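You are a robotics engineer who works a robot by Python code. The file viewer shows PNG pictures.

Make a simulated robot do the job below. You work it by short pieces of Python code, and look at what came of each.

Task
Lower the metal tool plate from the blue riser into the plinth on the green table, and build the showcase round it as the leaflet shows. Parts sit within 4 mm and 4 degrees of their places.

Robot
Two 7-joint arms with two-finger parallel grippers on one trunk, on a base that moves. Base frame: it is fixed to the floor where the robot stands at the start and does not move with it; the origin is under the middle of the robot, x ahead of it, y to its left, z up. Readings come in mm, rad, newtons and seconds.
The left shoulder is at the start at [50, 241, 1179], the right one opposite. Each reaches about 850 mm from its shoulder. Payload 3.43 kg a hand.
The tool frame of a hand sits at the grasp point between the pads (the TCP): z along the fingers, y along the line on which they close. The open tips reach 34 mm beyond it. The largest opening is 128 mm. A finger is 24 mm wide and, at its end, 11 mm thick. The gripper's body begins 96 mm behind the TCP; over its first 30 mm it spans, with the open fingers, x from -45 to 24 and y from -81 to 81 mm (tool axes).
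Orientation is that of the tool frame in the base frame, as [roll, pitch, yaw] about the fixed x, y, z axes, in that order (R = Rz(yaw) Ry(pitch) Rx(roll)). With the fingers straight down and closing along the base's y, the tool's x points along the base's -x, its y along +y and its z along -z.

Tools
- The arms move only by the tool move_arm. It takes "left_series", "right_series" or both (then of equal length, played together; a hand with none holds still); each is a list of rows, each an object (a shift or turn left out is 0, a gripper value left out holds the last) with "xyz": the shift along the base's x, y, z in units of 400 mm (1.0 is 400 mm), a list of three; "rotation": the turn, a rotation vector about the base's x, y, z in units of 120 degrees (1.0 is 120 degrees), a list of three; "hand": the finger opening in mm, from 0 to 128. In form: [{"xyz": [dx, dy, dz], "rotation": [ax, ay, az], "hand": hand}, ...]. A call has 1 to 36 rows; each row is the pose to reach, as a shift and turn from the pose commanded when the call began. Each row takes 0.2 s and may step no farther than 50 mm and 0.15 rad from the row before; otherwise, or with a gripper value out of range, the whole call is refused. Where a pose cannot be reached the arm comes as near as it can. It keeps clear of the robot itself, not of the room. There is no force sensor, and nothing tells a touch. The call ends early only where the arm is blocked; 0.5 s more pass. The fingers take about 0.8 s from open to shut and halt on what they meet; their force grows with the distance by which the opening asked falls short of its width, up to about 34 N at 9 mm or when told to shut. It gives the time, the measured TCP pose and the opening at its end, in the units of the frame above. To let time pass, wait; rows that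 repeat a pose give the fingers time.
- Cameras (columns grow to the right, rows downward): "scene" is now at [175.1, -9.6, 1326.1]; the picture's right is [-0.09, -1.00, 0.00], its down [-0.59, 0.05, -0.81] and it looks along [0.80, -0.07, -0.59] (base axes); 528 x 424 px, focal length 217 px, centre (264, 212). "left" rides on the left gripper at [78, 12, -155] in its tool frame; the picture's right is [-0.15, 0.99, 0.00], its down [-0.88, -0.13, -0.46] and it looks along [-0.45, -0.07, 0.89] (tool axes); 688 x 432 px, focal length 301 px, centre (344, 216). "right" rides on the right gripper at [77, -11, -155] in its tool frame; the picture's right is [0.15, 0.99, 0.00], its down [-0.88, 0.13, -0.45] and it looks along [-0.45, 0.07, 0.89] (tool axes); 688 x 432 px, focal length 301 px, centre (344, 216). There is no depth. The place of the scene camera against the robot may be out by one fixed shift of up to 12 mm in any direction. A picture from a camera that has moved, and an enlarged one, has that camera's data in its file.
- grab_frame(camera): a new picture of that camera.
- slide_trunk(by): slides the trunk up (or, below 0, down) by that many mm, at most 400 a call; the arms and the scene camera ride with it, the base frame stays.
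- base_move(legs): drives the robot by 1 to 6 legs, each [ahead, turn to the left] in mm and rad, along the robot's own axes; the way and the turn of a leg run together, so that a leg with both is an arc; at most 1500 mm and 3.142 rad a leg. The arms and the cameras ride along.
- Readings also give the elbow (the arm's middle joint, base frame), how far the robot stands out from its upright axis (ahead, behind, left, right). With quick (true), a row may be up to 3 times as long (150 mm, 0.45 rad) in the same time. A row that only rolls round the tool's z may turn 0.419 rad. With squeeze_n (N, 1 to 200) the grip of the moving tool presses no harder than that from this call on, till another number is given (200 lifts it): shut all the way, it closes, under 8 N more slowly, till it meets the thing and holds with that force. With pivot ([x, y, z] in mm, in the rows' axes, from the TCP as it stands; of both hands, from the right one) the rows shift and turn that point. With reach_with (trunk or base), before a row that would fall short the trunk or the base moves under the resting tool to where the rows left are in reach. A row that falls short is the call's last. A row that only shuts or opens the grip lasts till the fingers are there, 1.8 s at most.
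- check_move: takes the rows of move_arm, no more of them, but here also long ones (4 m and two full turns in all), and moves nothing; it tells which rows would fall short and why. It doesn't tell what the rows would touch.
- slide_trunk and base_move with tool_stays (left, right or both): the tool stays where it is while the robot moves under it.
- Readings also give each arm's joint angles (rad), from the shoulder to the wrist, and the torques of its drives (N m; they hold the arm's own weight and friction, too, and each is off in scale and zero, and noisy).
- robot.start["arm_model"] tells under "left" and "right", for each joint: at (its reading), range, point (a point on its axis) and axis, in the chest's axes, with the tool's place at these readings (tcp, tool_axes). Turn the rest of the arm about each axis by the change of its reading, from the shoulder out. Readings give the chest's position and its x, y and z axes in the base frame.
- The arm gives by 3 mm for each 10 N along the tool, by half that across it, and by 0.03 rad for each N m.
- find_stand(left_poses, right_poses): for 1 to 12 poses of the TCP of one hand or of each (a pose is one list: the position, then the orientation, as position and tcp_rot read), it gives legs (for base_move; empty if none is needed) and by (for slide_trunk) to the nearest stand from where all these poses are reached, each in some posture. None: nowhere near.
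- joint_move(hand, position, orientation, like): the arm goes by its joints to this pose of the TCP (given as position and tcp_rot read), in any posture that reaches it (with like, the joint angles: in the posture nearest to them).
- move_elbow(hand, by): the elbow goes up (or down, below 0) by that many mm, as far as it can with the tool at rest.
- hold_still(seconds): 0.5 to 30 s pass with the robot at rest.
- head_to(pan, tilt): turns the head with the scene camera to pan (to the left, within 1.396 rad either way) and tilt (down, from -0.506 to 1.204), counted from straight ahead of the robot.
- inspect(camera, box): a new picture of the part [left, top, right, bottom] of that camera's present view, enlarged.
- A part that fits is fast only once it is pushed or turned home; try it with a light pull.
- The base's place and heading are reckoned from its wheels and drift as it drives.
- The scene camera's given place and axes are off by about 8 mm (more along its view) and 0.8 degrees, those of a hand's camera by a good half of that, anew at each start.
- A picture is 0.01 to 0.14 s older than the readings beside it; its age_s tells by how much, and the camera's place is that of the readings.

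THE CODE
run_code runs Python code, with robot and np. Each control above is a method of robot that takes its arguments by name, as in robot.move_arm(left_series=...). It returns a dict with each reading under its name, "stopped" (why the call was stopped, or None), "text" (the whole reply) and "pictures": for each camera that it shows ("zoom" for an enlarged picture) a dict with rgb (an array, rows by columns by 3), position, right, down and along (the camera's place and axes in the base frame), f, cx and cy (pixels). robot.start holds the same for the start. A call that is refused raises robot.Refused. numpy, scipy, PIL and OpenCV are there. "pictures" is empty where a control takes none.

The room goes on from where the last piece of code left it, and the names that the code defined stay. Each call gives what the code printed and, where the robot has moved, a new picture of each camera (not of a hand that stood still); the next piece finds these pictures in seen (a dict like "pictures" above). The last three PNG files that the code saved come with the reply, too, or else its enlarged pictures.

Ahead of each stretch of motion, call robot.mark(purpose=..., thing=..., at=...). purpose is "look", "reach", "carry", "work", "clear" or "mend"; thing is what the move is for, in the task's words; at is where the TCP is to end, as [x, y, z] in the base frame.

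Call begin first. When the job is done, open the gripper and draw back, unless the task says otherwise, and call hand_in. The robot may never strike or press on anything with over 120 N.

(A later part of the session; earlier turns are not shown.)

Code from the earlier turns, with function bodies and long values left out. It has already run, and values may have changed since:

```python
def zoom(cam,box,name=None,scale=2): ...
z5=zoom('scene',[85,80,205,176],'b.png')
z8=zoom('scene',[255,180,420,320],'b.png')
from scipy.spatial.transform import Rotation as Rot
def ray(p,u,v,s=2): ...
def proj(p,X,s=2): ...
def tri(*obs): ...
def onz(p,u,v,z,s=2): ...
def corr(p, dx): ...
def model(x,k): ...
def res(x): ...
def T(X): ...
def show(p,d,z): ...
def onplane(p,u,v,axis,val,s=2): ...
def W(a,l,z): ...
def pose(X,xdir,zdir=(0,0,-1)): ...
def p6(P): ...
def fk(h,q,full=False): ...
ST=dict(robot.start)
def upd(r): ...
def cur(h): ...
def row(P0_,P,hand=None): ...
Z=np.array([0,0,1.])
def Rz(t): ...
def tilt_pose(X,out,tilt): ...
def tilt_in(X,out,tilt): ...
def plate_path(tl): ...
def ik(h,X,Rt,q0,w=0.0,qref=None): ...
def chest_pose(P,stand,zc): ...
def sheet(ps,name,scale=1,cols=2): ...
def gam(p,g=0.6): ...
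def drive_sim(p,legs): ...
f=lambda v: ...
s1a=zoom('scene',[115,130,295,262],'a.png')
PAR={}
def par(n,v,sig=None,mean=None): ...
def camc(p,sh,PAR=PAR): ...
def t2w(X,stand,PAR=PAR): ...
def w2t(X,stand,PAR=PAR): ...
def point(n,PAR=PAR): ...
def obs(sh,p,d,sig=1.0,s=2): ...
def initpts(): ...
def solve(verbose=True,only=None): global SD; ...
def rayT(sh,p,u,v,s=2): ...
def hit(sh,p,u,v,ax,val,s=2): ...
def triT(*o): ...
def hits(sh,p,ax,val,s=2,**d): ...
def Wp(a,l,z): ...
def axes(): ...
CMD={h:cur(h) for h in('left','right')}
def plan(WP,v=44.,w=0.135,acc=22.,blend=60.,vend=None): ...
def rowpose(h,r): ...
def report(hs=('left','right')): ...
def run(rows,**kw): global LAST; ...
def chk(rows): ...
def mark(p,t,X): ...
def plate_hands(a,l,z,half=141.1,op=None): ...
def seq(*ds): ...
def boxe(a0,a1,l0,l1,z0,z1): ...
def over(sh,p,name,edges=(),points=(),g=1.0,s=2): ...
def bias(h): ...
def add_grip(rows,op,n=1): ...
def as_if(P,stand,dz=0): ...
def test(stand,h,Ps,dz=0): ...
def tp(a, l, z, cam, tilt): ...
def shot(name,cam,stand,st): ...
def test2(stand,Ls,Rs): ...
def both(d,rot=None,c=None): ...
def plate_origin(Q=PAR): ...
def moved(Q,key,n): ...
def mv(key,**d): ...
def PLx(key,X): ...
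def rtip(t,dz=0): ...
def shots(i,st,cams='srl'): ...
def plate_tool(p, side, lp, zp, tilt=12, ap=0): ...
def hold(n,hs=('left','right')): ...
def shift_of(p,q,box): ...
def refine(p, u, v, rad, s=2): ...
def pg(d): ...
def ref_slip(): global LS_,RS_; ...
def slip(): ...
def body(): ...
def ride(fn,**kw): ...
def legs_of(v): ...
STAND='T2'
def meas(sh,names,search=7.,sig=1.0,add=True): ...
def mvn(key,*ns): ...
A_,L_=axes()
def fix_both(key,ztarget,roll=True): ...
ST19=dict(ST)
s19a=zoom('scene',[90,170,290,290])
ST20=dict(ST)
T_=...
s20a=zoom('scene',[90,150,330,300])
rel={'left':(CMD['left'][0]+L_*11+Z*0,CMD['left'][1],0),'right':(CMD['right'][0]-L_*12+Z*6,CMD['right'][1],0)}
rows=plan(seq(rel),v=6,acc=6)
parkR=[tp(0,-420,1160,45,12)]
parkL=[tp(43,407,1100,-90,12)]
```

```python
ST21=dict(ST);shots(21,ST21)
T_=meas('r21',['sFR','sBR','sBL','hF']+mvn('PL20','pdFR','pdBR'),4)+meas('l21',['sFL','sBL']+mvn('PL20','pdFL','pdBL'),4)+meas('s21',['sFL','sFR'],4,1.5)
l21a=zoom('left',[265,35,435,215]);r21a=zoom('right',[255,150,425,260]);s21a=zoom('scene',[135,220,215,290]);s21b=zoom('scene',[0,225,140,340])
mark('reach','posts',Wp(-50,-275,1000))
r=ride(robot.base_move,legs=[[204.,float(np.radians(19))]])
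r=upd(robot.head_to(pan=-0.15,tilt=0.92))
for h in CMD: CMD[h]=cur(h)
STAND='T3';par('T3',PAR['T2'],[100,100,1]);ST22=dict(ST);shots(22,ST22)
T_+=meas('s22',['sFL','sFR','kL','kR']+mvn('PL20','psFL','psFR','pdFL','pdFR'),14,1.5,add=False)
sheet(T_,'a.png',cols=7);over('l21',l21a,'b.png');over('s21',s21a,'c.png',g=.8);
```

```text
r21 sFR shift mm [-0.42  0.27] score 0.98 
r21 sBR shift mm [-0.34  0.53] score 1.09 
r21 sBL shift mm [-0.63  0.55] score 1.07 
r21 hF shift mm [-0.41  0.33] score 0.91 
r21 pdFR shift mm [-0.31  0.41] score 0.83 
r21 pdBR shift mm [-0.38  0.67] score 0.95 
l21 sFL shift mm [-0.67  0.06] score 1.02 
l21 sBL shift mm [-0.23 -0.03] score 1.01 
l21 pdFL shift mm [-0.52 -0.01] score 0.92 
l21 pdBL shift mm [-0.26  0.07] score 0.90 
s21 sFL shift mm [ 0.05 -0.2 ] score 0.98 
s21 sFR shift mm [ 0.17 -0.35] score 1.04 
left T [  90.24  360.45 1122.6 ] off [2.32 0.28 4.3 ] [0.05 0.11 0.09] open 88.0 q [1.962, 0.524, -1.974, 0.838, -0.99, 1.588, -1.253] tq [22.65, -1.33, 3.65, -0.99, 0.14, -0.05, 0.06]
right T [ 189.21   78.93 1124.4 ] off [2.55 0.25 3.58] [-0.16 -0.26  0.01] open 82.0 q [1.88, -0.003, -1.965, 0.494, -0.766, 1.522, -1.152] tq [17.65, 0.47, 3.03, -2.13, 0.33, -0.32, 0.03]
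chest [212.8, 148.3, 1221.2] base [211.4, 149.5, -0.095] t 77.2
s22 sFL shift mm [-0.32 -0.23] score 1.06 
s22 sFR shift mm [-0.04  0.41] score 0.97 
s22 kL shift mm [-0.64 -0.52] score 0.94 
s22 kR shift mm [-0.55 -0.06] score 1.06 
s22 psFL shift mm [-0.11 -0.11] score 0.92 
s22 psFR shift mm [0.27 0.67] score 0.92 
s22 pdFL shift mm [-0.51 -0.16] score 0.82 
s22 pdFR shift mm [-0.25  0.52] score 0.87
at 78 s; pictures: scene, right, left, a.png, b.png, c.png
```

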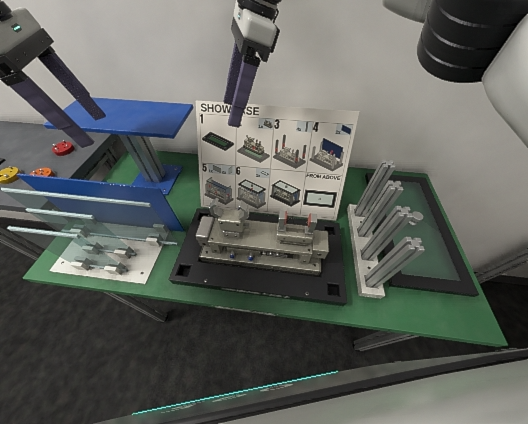

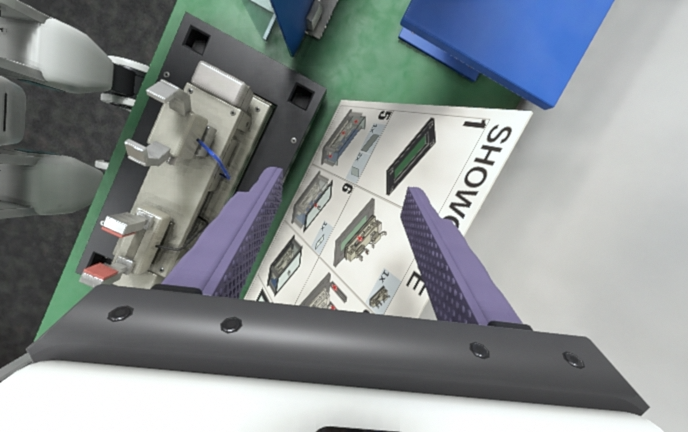

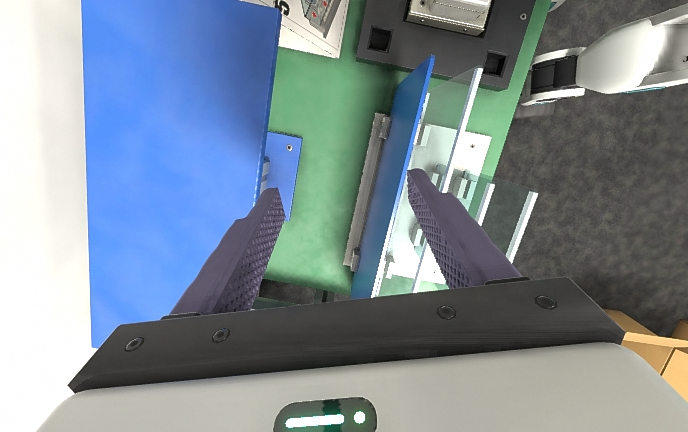

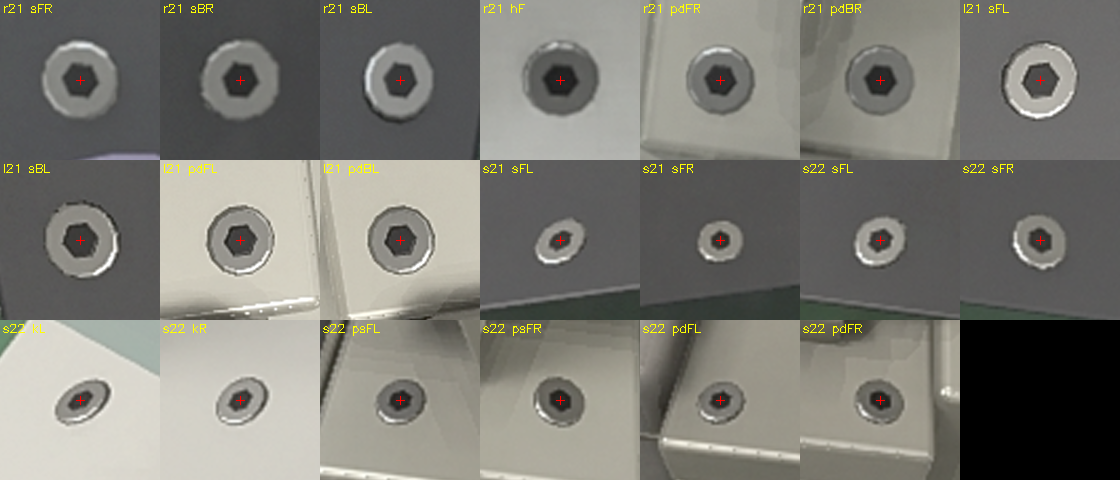

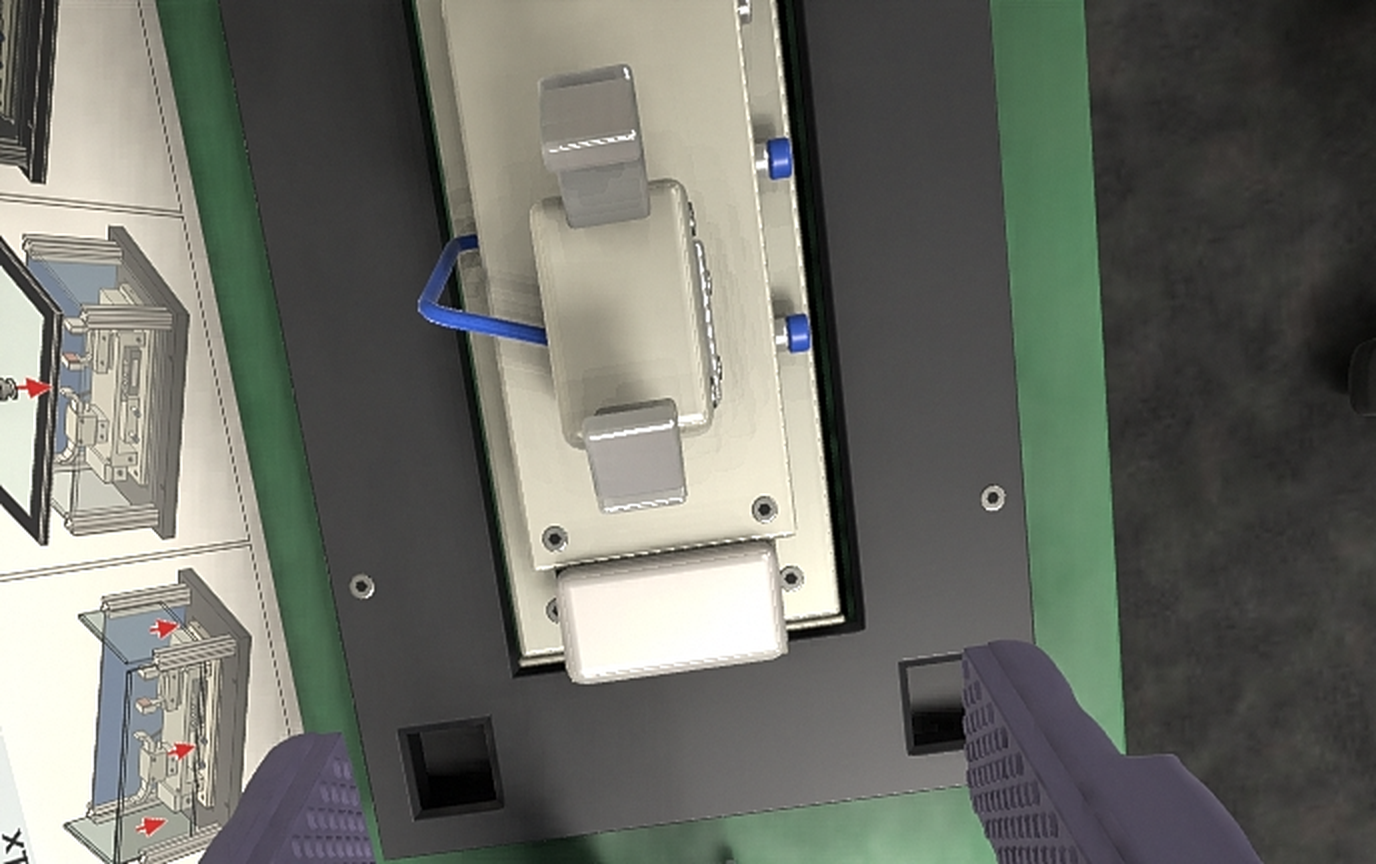

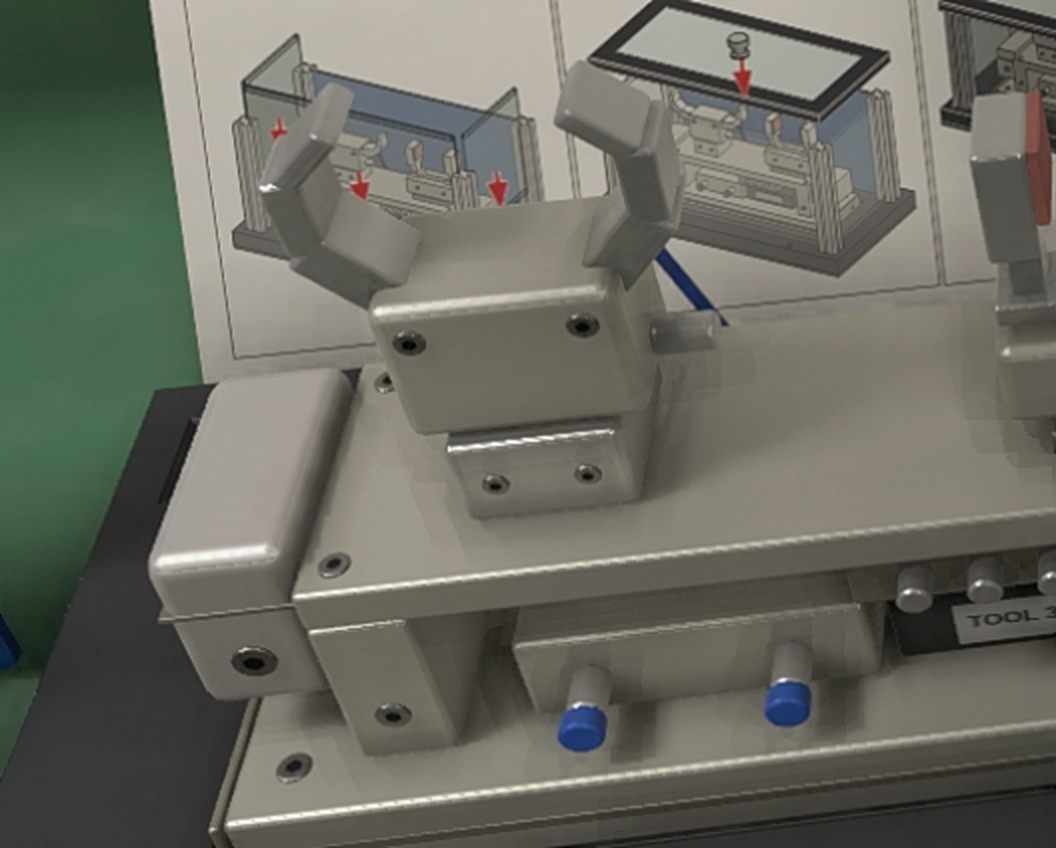

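```python
T_=meas('s22',['sFL','sFR','kL','kR','rbFR','rbFL']+mvn('PL20','psFL','psFR','pdFL','pdFR'),4,1.5)+meas('r22',['sFL','sBL']+mvn('PL20','pdBL'),4)+meas('l22',['sFL','kR','rbFR'],4)
solve()
print('jaw');hits('s21',s21a,'a',-8,tipLin=(352,97),tipLfrontbot=(333,140),tipLtop=(333,86),kneeL=(261,188),rootL=(292,262),tipRtop=(560,110),kneeR=(668,150))
hits('s21',s21a,'a',-17,hingeL=(408,343),hingeR=(582,325))
print(triT(('l21',l21a,676,401),('s21',s21a,333,140)))
hits('l21',l21a,'z',1003,a=(584,420),b=(676,401),c=(543,165),d=(640,160))
s22a=zoom('scene',[345,150,445,305]);over('s22',s22a,'a.png')
r22a=zoom('right',[135,15,335,175]);over('r22',r22a,'b.png',g=.7)
l22a=zoom('left',[350,10,530,110]);over('l22',l22a,'c.png',g=.7);
```

```text
s22 sFL shift mm [-0.32 -0.23] score 1.06 
s22 sFR shift mm [-0.04  0.41] score 0.96 
s22 kL shift mm [-0.64 -0.52] score 0.95 
s22 kR shift mm [-0.55 -0.06] score 1.07 
s22 rbFR shift mm [-1.06  0.08] score 0.80 
s22 rbFL shift mm [-3.11 -5.34] score 0.01 REJECTED
s22 psFL shift mm [-0.12 -0.11] score 0.90 
s22 psFR shift mm [0.27 0.68] score 0.92 
s22 pdFL shift mm [-0.52 -0.16] score 0.83 
s22 pdFR shift mm [-0.25  0.52] score 0.88 
r22 sFL shift mm [3.35 0.22] score 0.98 
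r22 sBL shift mm [3.57 0.69] score 1.05 
r22 pdBL shift mm [3.27 0.59] score 0.86 
l22 sFL shift mm [ 3.28 -0.68] score 1.09 
l22 kR shift mm [ 2.78 -0.32] score 0.99 
l22 rbFR shift mm [2.95 0.27] score 0.64 
cost 138.4 n 546
scene [-1.24 -0.37 -7.57 -0.17  0.41  0.36] [3.11 2.37 2.74 0.06 0.06 0.05]
right [ 0.74 -3.15  0.58 -0.23  0.15  0.03] [0.24 0.27 0.61 0.05 0.05 0.05]
left [-1.49 -0.74 -6.77 -0.01  0.13 -0.31] [0.26 0.29 0.63 0.05 0.05 0.06]
shift [-0.14 -0.08 -5.89] [2.47 3.11 2.66]
fing [11.74  0.79 34.3 ] [0.13 0.22 0.45]
plinth [100.01 120.02 829.85] [0.11 0.11 0.64]
T0 [627.12  60.72 -21.61] [0.69 0.72 0.08]
T1 [631.26  74.52 -21.05] [0.51 0.53 0.06]
PL4 [ 145.37  388.05 1035.71   -0.07   -0.17    0.82] [0.54 0.57 0.73 0.   0.   0.  ]
PL6 [ 144.88  387.79 1038.71    0.     -0.      0.83] [0.58 0.62 0.75 0.   0.01 0.  ]
PL7 [ 144.52  387.73 1038.61   -0.      0.      0.83] [0.53 0.59 0.75 0.   0.   0.  ]
PL9 [ 246.75  444.97 1038.51    0.     -0.      0.02] [0.63 0.61 0.44 0.   0.   0.  ]
PL14 [ 251.37  445.3  1038.64    0.     -0.      0.02] [0.71 0.75 0.46 0.   0.   0.  ]
PL16 [ 255.99  446.   1057.7    -0.01    0.01    0.02] [1.35 0.66 0.81 0.   0.01 0.  ]
T2 [621.82  60.6  -21.99] [0.28 0.27 0.06]
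PL17 [   1.41   -3.38 1057.04   -0.01   -0.     -0.01] [1.52 0.36 0.74 0.   0.02 0.  ]
PL18 [ -1.    -3.59 849.93  -0.01   0.01  -0.01] [1.11 0.25 0.73 0.   0.01 0.  ]
PL19 [ -0.07  -0.06 833.08  -0.     0.01   0.  ] [1.1  0.25 0.73 0.   0.01 0.  ]
PL20 [  1.31  -0.1  802.56  -0.    -0.    -0.  ] [0.62 0.2  0.67 0.   0.01 0.  ]
T3 [624.83  59.64 -21.9 ] [0.64 0.59 0.08]
jaw
   tipLin [  -8.     80.54 1018.64]
   tipLfrontbot [  -8.     87.2  1007.87]
   tipLtop [  -8.     83.32 1021.92]
   kneeL [ -8.   104.48 996.91]
   rootL [ -8.   104.38 975.7 ]
   tipRtop [  -8.     41.65 1010.14]
   kneeR [ -8.    22.76 996.57]
   hingeL [-17.    83.71 957.37]
   hingeR [-17.    47.68 957.36]
(array([  -8.1 ,   87.15, 1007.96]), array([0., 0.]))
   a [  10.02   87.9  1003.  ]
   b [  -8.06   86.9  1003.  ]
   c [  10.75   42.22 1003.  ]
   d [  -7.16   43.94 1003.  ]
at 78 s; pictures: a.png, b.png, c.png
```

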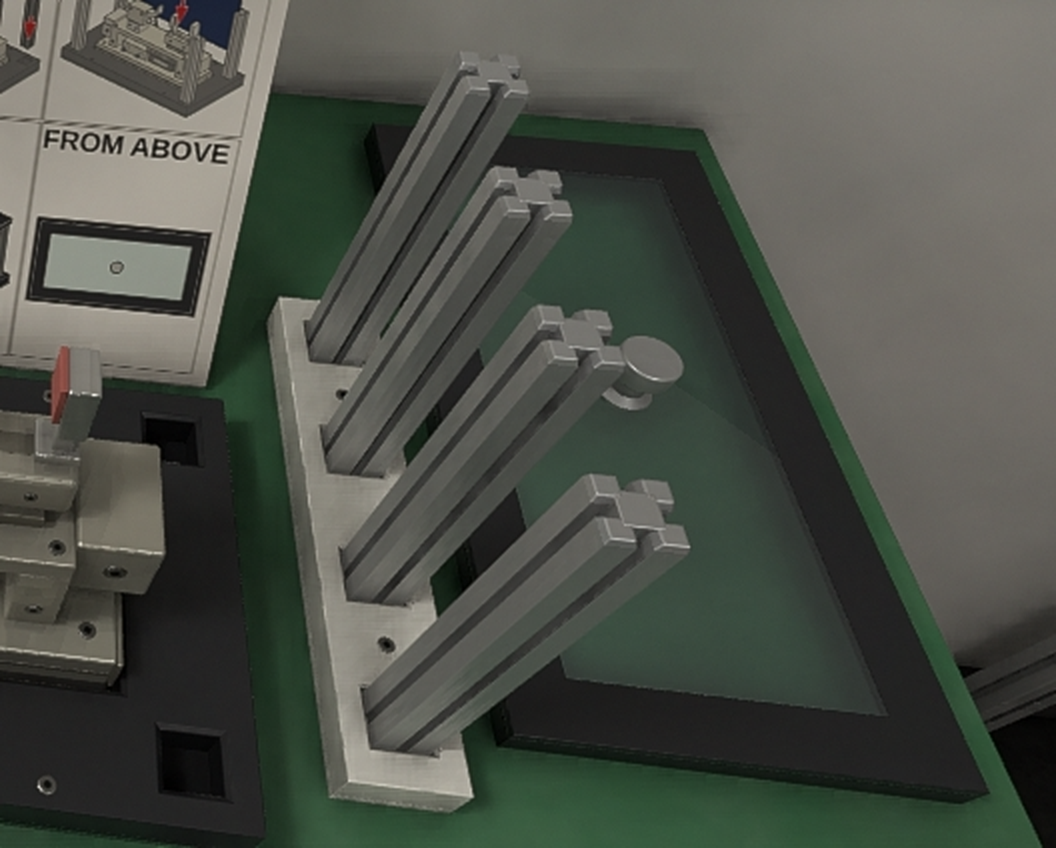

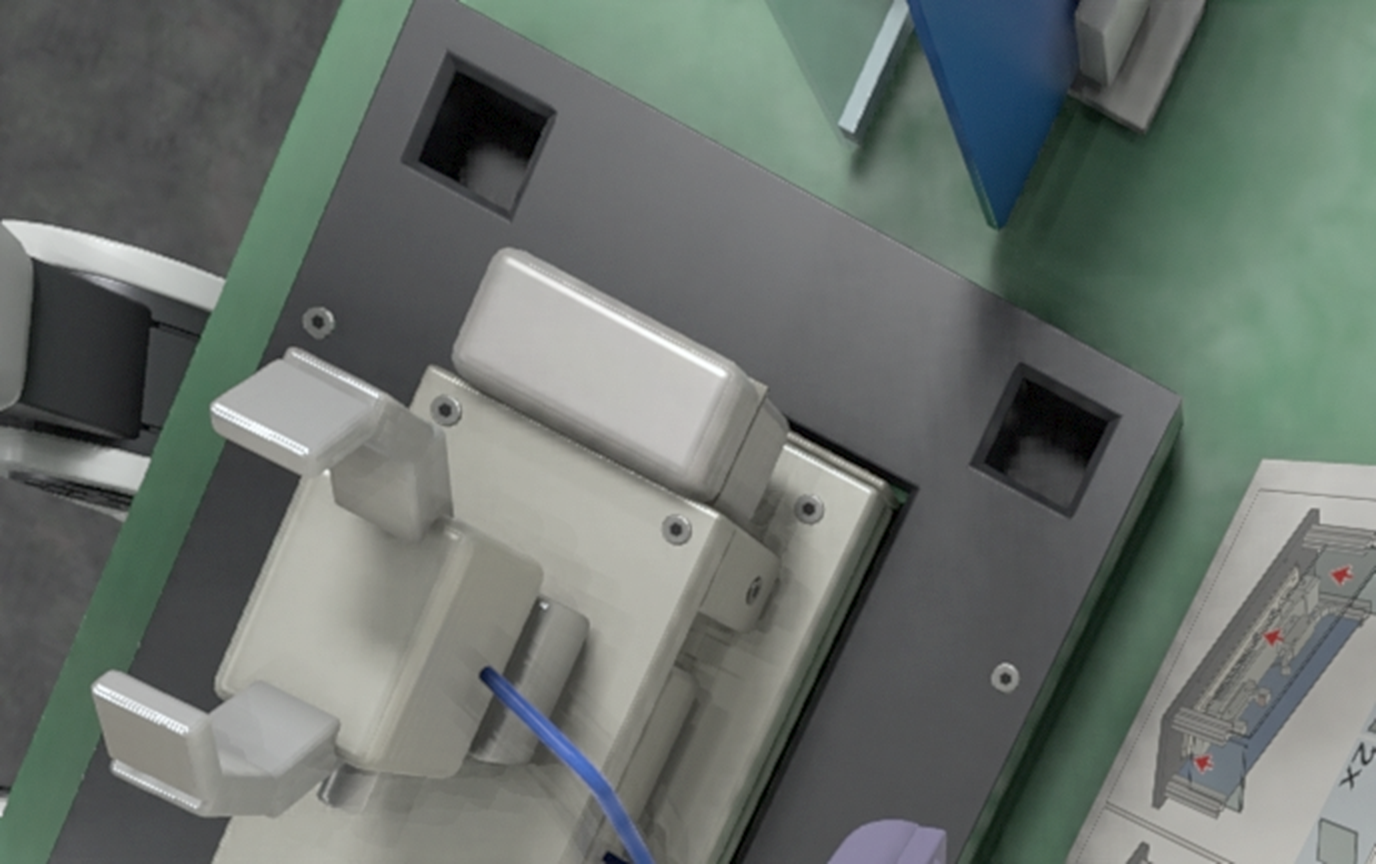

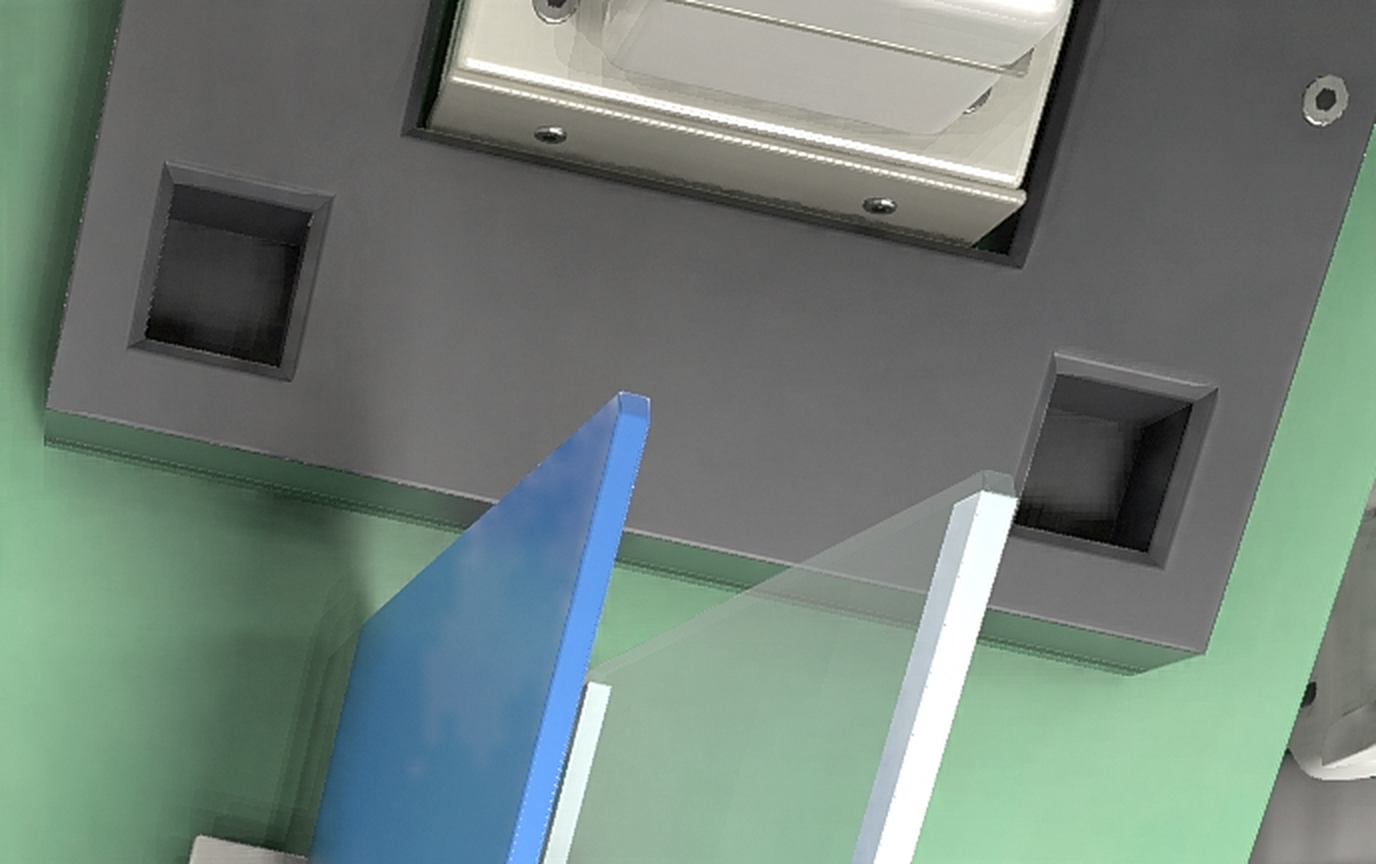

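```python
obs('s22',s22a,dict(t1=(641,509),t2=(581,331),t3=(534,190),t4=(495,71),knob=(652,358),hF=(386,644.5),hB=(343,394.5)),1.5);obs('s0',z8,dict(t4=(498,62)),2)
solve(False)
for k in('t1','t2','t3','t4','knob'):print(k,point(k),SD['P_'+k])
zt=PAR['plinth'][2]-0.6
for nm,sh,p,c in (('FL','r22',r22a,[(448,49),(557,109),(513,219),(402,160)]),('BL','r22',r22a,[(1021,363),(1121,414),(1071,518),(969,468)]),('BL','l22',l22a,[(165,162),(333,196),(291,380),(127,347)]),('FL','l22',l22a,[(1054,352),(1219,389),(1164,569)]),('FR','s22',s22a,[(156,724),(223,732),(234,801),(163,793)]),('BR','s22',s22a,[(141,412),(198,417),(204,466)])):
    P=np.array([hit(sh,p,*uv,'z',zt) for uv in c]);print(nm,sh,(P.max(0)+P.min(0))/2,P.max(0)-P.min(0))
P=np.array([hit('l22',l22a,*uv,'z',zt-3) for uv in [(175,183),(313,210),(280,366),(145,339)]]);print('inner',P)
print('socket floor',hit('l22',l22a,297,246,'l',169.3),hit('l22',l22a,1143,423,'l',169.3))
zp=point('t1')[2]
hits('s22',s22a,'z',zp-1.5,c1=(585,475),c2=(666,483),c3=(691,549),c4=(607,543),s1=(636,545),s2=(662,547))
print('post foot');hits('s22',s22a,'z',823,a=(372,746),b=(433,752),c=(364,687),d=(440,756),e=(370,749))
print('jaw',triT(('r22',r22a,211,408),('s21',s21a,333,140),('l21',l21a,676,401)),triT(('r22',r22a,292,349),('s21',s21a,261,188),('l21',l21a,686,500)),triT(('r22',r22a,105,672),('s21',s21a,557,112),('l21',l21a,640,160)))
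print('orig',triT(('s1',s1a,55,150),('s0',z5,66,90))[0]-plate_origin(),hit('s1',s1a,72,148,'a',231.5)-plate_origin(),hit('s1',s1a,88,196,'a',231.5)-plate_origin(),hit('s1',s1a,430,132,'a',231.5)-plate_origin())
s22b=zoom('scene',[385,228,437,270]);over('s22',s22b,'a.png',g=.9);
```

```text
t1 [ -50.17 -275.21 1013.1 ] [0.72 0.44 1.03]
t2 [  20.95 -275.14 1012.91] [1.26 0.65 1.27]
t3 [  90.87 -275.07 1012.9 ] [0.84 0.58 0.92]
t4 [ 160.3  -275.48 1012.55] [2.44 1.08 1.82]
knob [ 152.84 -427.01  846.02] [2.32 1.44 2.31]
FL r22 [-81.77 182.68 829.24] [31.24 30.54  0.  ]
BL r22 [ 81.98 182.06 829.24] [30.34 31.96  0.  ]
BL l22 [ 82.15 182.09 829.24] [30.93 30.72  0.  ]
FL l22 [-81.99 182.17 829.24] [31.03 30.72  0.  ]
FR s22 [ -82.52 -182.15  829.24] [29.43 30.88  0.  ]
BR s22 [  82.09 -181.71  829.24] [29.51 30.08  0.  ]
inner [[ 94.87 169.05 826.24]
 [ 69.52 168.63 826.24]
 [ 69.47 194.48 826.24]
 [ 94.7  194.78 826.24]]
socket floor [ 70.13 169.3  807.78] [-93.01 169.3  810.49]
   c1 [ -38.47 -262.05 1011.6 ]
   c2 [ -38.21 -287.04 1011.6 ]
   c3 [ -61.73 -287.56 1011.6 ]
   c4 [ -62.92 -262.39 1011.6 ]
   s1 [ -62.48 -271.1  1011.6 ]
   s2 [ -62.16 -278.88 1011.6 ]
post foot
   a [ -63.32 -261.21  823.  ]
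   b [ -62.59 -287.12  823.  ]
   c [ -36.63 -261.77  823.  ]
   d [ -63.98 -289.81  823.  ]
   e [ -64.77 -260.15  823.  ]
jaw (array([  -7.78,   88.45, 1007.42]), array([2.29, 1.05, 1.36])) (array([ -7.02, 105.44, 995.76]), array([0.31, 0.44, 0.45])) (array([  -6.71,   43.86, 1008.03]), array([0.17, 1.02, 1.18]))
orig [ -8.13 126.59 185.51] [ -8.57 121.14 186.  ] [ -8.57 121.87 170.13] [ -8.57  10.62 186.46]
at 78 s; pictures: a.png
```

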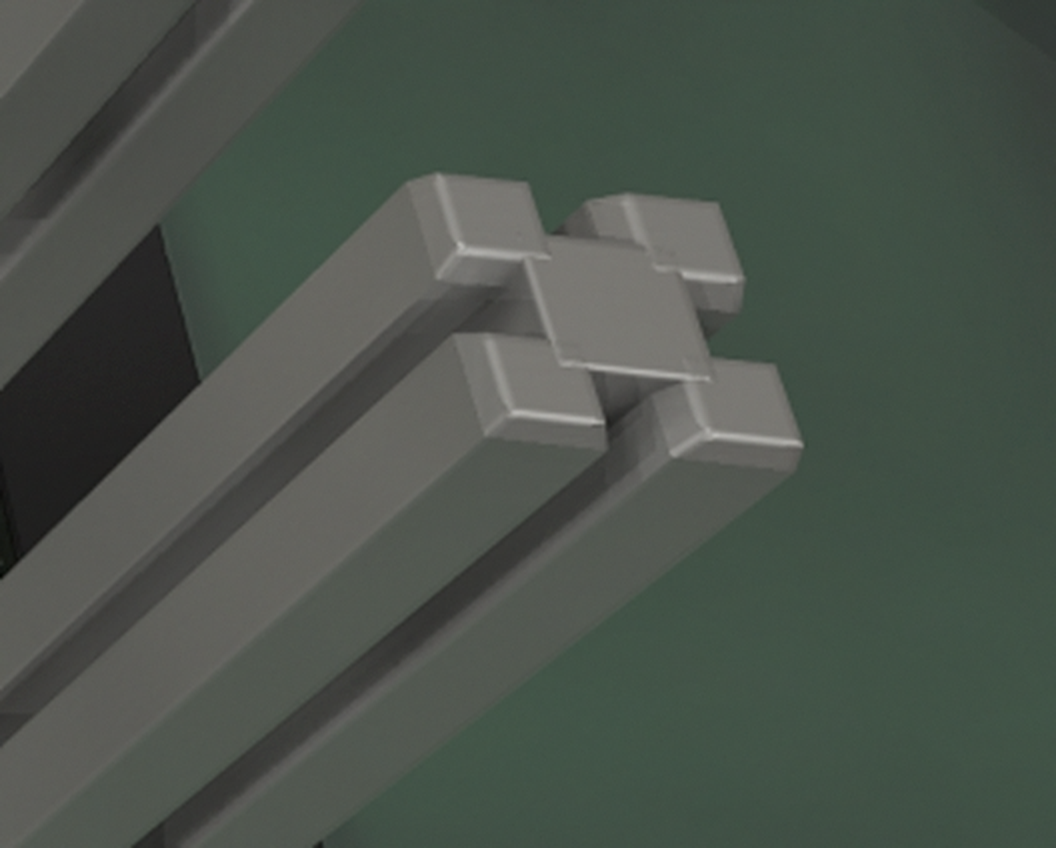

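```python
A_,L_=axes();PT=15
def ptool(a,l,z,op=None): return tp(a,l,z,90,PT)+(op,)
def along(P,d): return (P[0]-P[1][:,2]*d,)+tuple(P[1:])
JL=lambda l,z,op=0:tp(1,l,z,-90,0)+(op,)
WL=[tp(20,170,1112,-90,5)+(30,),JL(65.6,1062),JL(65.6,1014)]
G=ptool(90.4,-275.1,997,50)
WR=[tp(125,-150,1112,90,17)+(66,),along(G,90),along(G,64)]
rows=plan({'left':WL,'right':WR},v=[44,36,16],acc=16,blend=[70,14])
for r_,q_ in zip(rows['left_series'],rows['right_series']): print(w2t(rowpose('left',r_)[0],STAND).round(),w2t(rowpose('right',q_)[0],STAND).round(),end='; ')
if chk(rows):
    mark('reach','post',G[0])
    r=run(rows);ST23=dict(ST);shots(23,ST23)
    r23a=zoom('right',[255,120,435,233]);l23a=zoom('left',[255,100,435,260]);s23a=zoom('scene',[185,150,305,260])
    sq=lambda a,l,z,h=12.5:boxe(a-h,a+h,l-h,l+h,z,z)
    over('r23',r23a,'a.png',sq(90.4,-275.1,1011));over('l23',l23a,'b.png');over('s23',s23a,'c.png',g=.8);
```

```text
[  86.  353. 1120.] [ 184.   68. 1124.]; [  78.  331. 1119.] [ 177.   42. 1123.]; [  66.  297. 1118.] [ 166.    2. 1120.]; [  53.  262. 1116.] [ 155.  -40. 1118.]; [  40.  226. 1114.] [ 143.  -82. 1116.]; [  29.  193. 1111.] [ 132. -124. 1113.]; [  20.  163. 1104.] [ 122. -163. 1108.]; [  14.  136. 1095.] [ 114. -199. 1103.]; [   9.  111. 1084.] [ 105. -234. 1096.]; [   5.   87. 1072.] [  97. -268. 1090.]; [   1.   67. 1057.] [  91. -296. 1082.]; [   1.   66. 1040.] [  90. -295. 1072.]; [   1.   66. 1024.] [  90. -293. 1064.]; [   1.   66. 1014.] [  90. -292. 1059.]; 14 rows: every row is in reach
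left T [  -0.88   65.68 1013.9 ] off [-1.88  0.08 -0.1 ] [-0.11  0.15 -0.16] open 0.3 q [1.991, 0.188, -2.0, 1.616, -1.143, 1.236, -0.597] tq [18.59, 2.19, 4.78, -1.65, -0.1, -0.04, -0.03]
right T [  89.27 -291.7  1059.2 ] off [-1.13 -0.03  0.38] [ 0.18 -0.09 -0.22] open 49.8 q [2.25, 1.318, -2.152, 1.854, -1.208, 1.417, -0.803] tq [8.82, -6.25, 6.32, -0.88, 0.21, -0.24, 0.01]
chest [212.7, 148.5, 1222.8] base [211.6, 149.5, -0.095] t 81.5
at 82 s; pictures: scene, right, left, a.png, b.png, c.png
```

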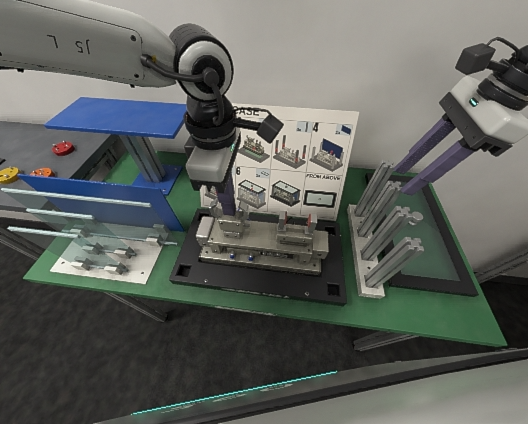

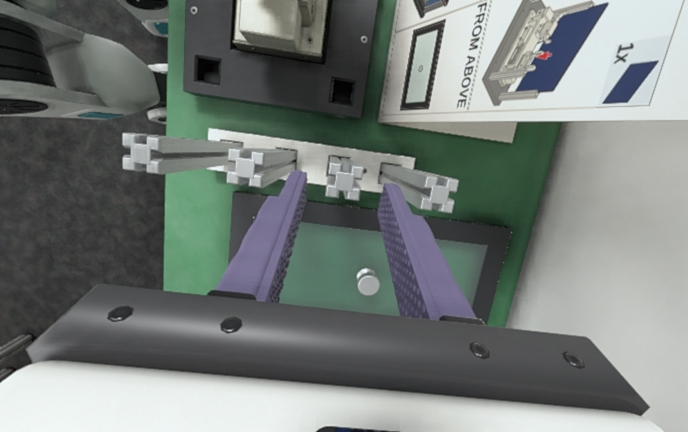

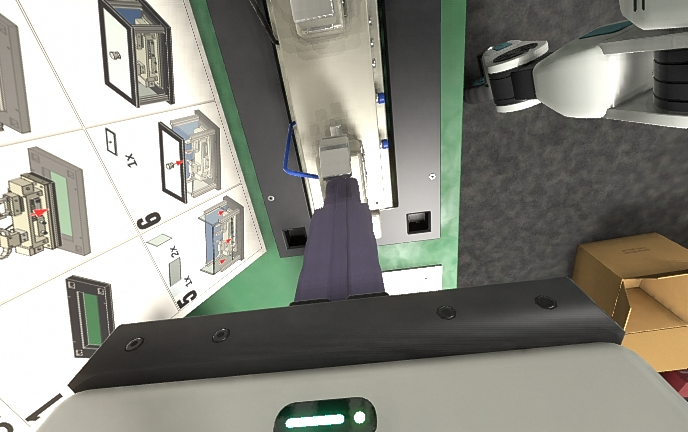

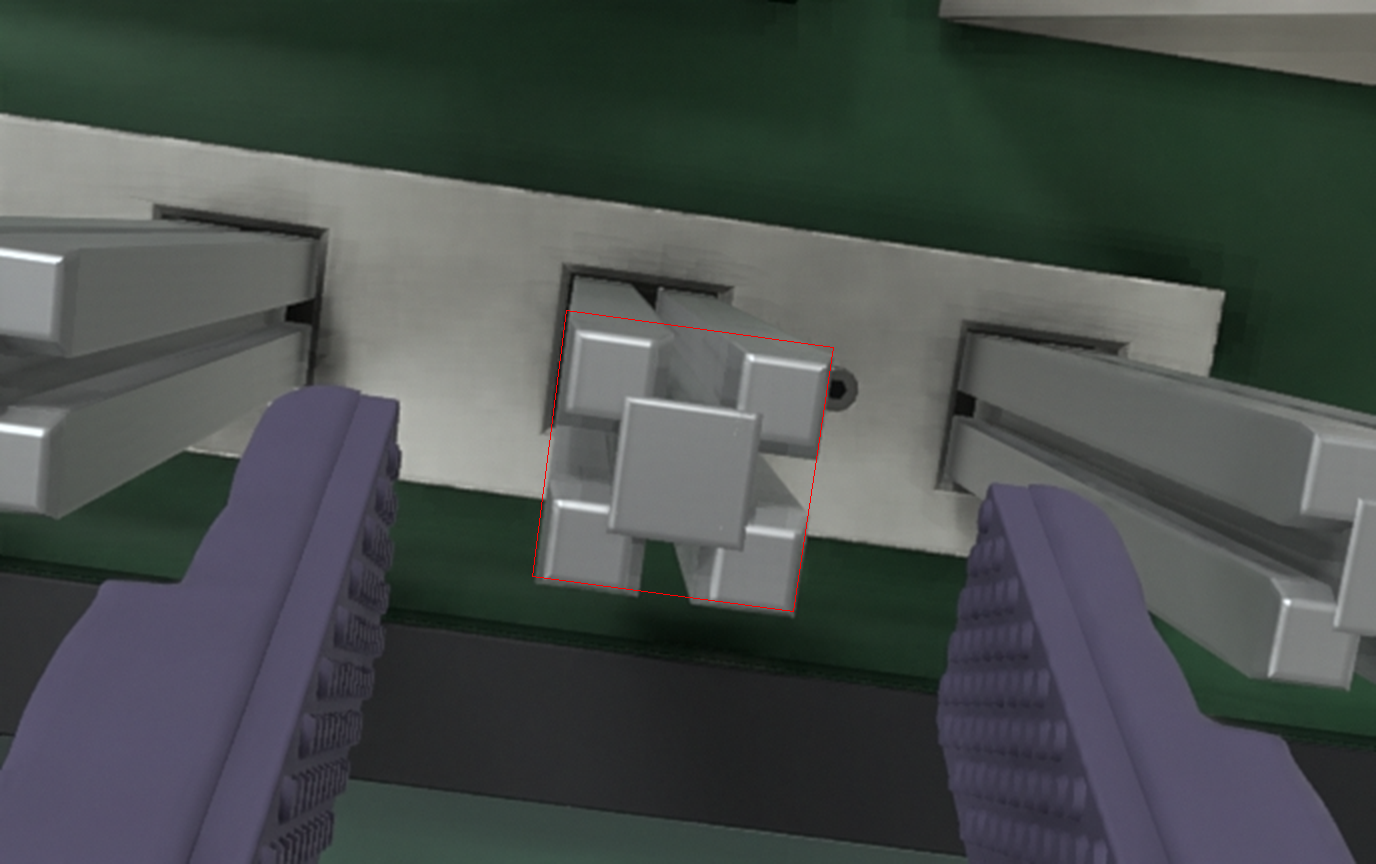

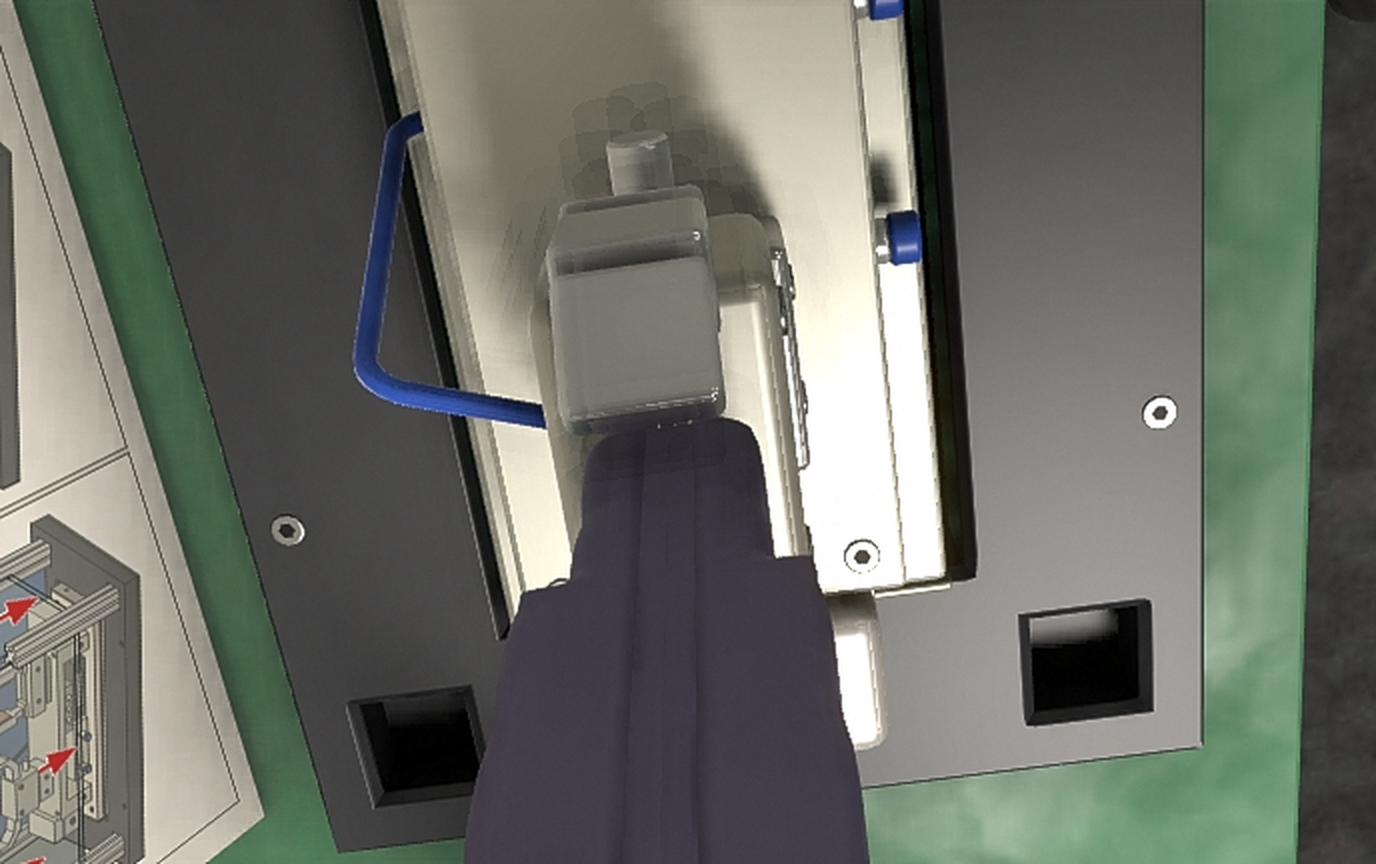

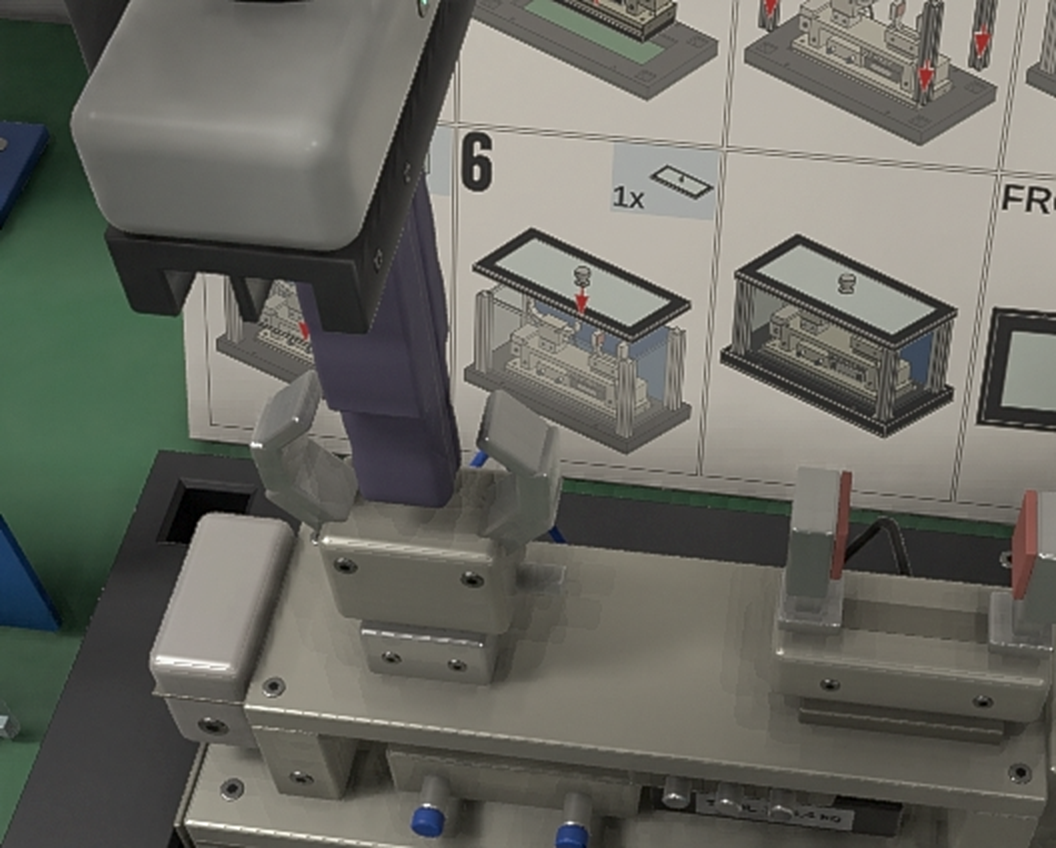

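```python
T_=meas('r23',['sFR','sBR'],3)+meas('l23',['sFL','sBL'],3)+meas('s23',['sFL','sFR'],3,1.5)
r23b=zoom('right',[215,180,525,330]);r23c=zoom('right',[110,110,290,223]);r23d=zoom('right',[370,150,485,222])
obs('r23',r23a,dict(t3=(685,473)),2)
solve(False);print(point('t3'),PAR['T3'])
A_,L_=axes()
G=ptool(point('t3')[0],point('t3')[1],997,46)
rows=plan({'left':[JL(110,1014)],'right':[G]},v=9,acc=6)
rows['left_series']+=[dict(rows['left_series'][-1])]*2;rows['right_series']+=[dict(rows['right_series'][-1],hand=0.)]*2
if chk(rows):
    mark('mend','jaws of the tool plate',JL(110,1014)[0])
    r=run(rows);ST24=dict(ST);shots(24,ST24)
    s24a=zoom('scene',[185,150,305,260]);l24a=zoom('left',[255,60,435,220]);r24a=zoom('right',[255,130,435,243])
    sheet([r23b,r23c,r23d,r24a],'a.png');over('s24',s24a,'b.png',[(np.array([-7.5,l,972.]),np.array([-7.5,l,988.5])) for l in(10.5,121.1)],g=.8);
```

```text
r23 sFR shift mm [ 1.4  -1.08] score 1.08 
r23 sBR shift mm [ 0.97 -1.09] score 1.14 
l23 sFL shift mm [ 0.44 -0.8 ] score 1.27 
l23 sBL shift mm [ 0.47 -1.13] score 1.03 
s23 sFL shift mm [-1.38  0.26] score 1.03 
s23 sFR shift mm [-1.48  0.55] score 1.03 
[  90.19 -274.97 1013.25] [624.76  59.28  -0.38]
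10 rows: every row is in reach
left T [  -0.95  105.6  1014.8 ] off [-1.95 -4.4   0.8 ] [-0.46  0.21 -0.21] open 0.3 q [2.014, 0.295, -2.04, 1.658, -1.143, 1.229, -0.674] tq [19.76, 2.31, 3.82, -1.98, -0.72, 0.41, 0.0]
right T [  90.08 -275.14  996.5 ] off [-0.11 -0.18 -0.5 ] [ 0.13 -0.09 -0.09] open 24.8 q [2.066, 1.295, -2.14, 1.887, -1.292, 1.253, -0.777] tq [8.67, -3.86, 6.38, -0.51, 0.34, -0.32, 0.0]
chest [213.1, 147.1, 1220.6] base [211.6, 149.5, -0.095] t 84.5
at 85 s; pictures: scene, right, left, a.png, b.png
```

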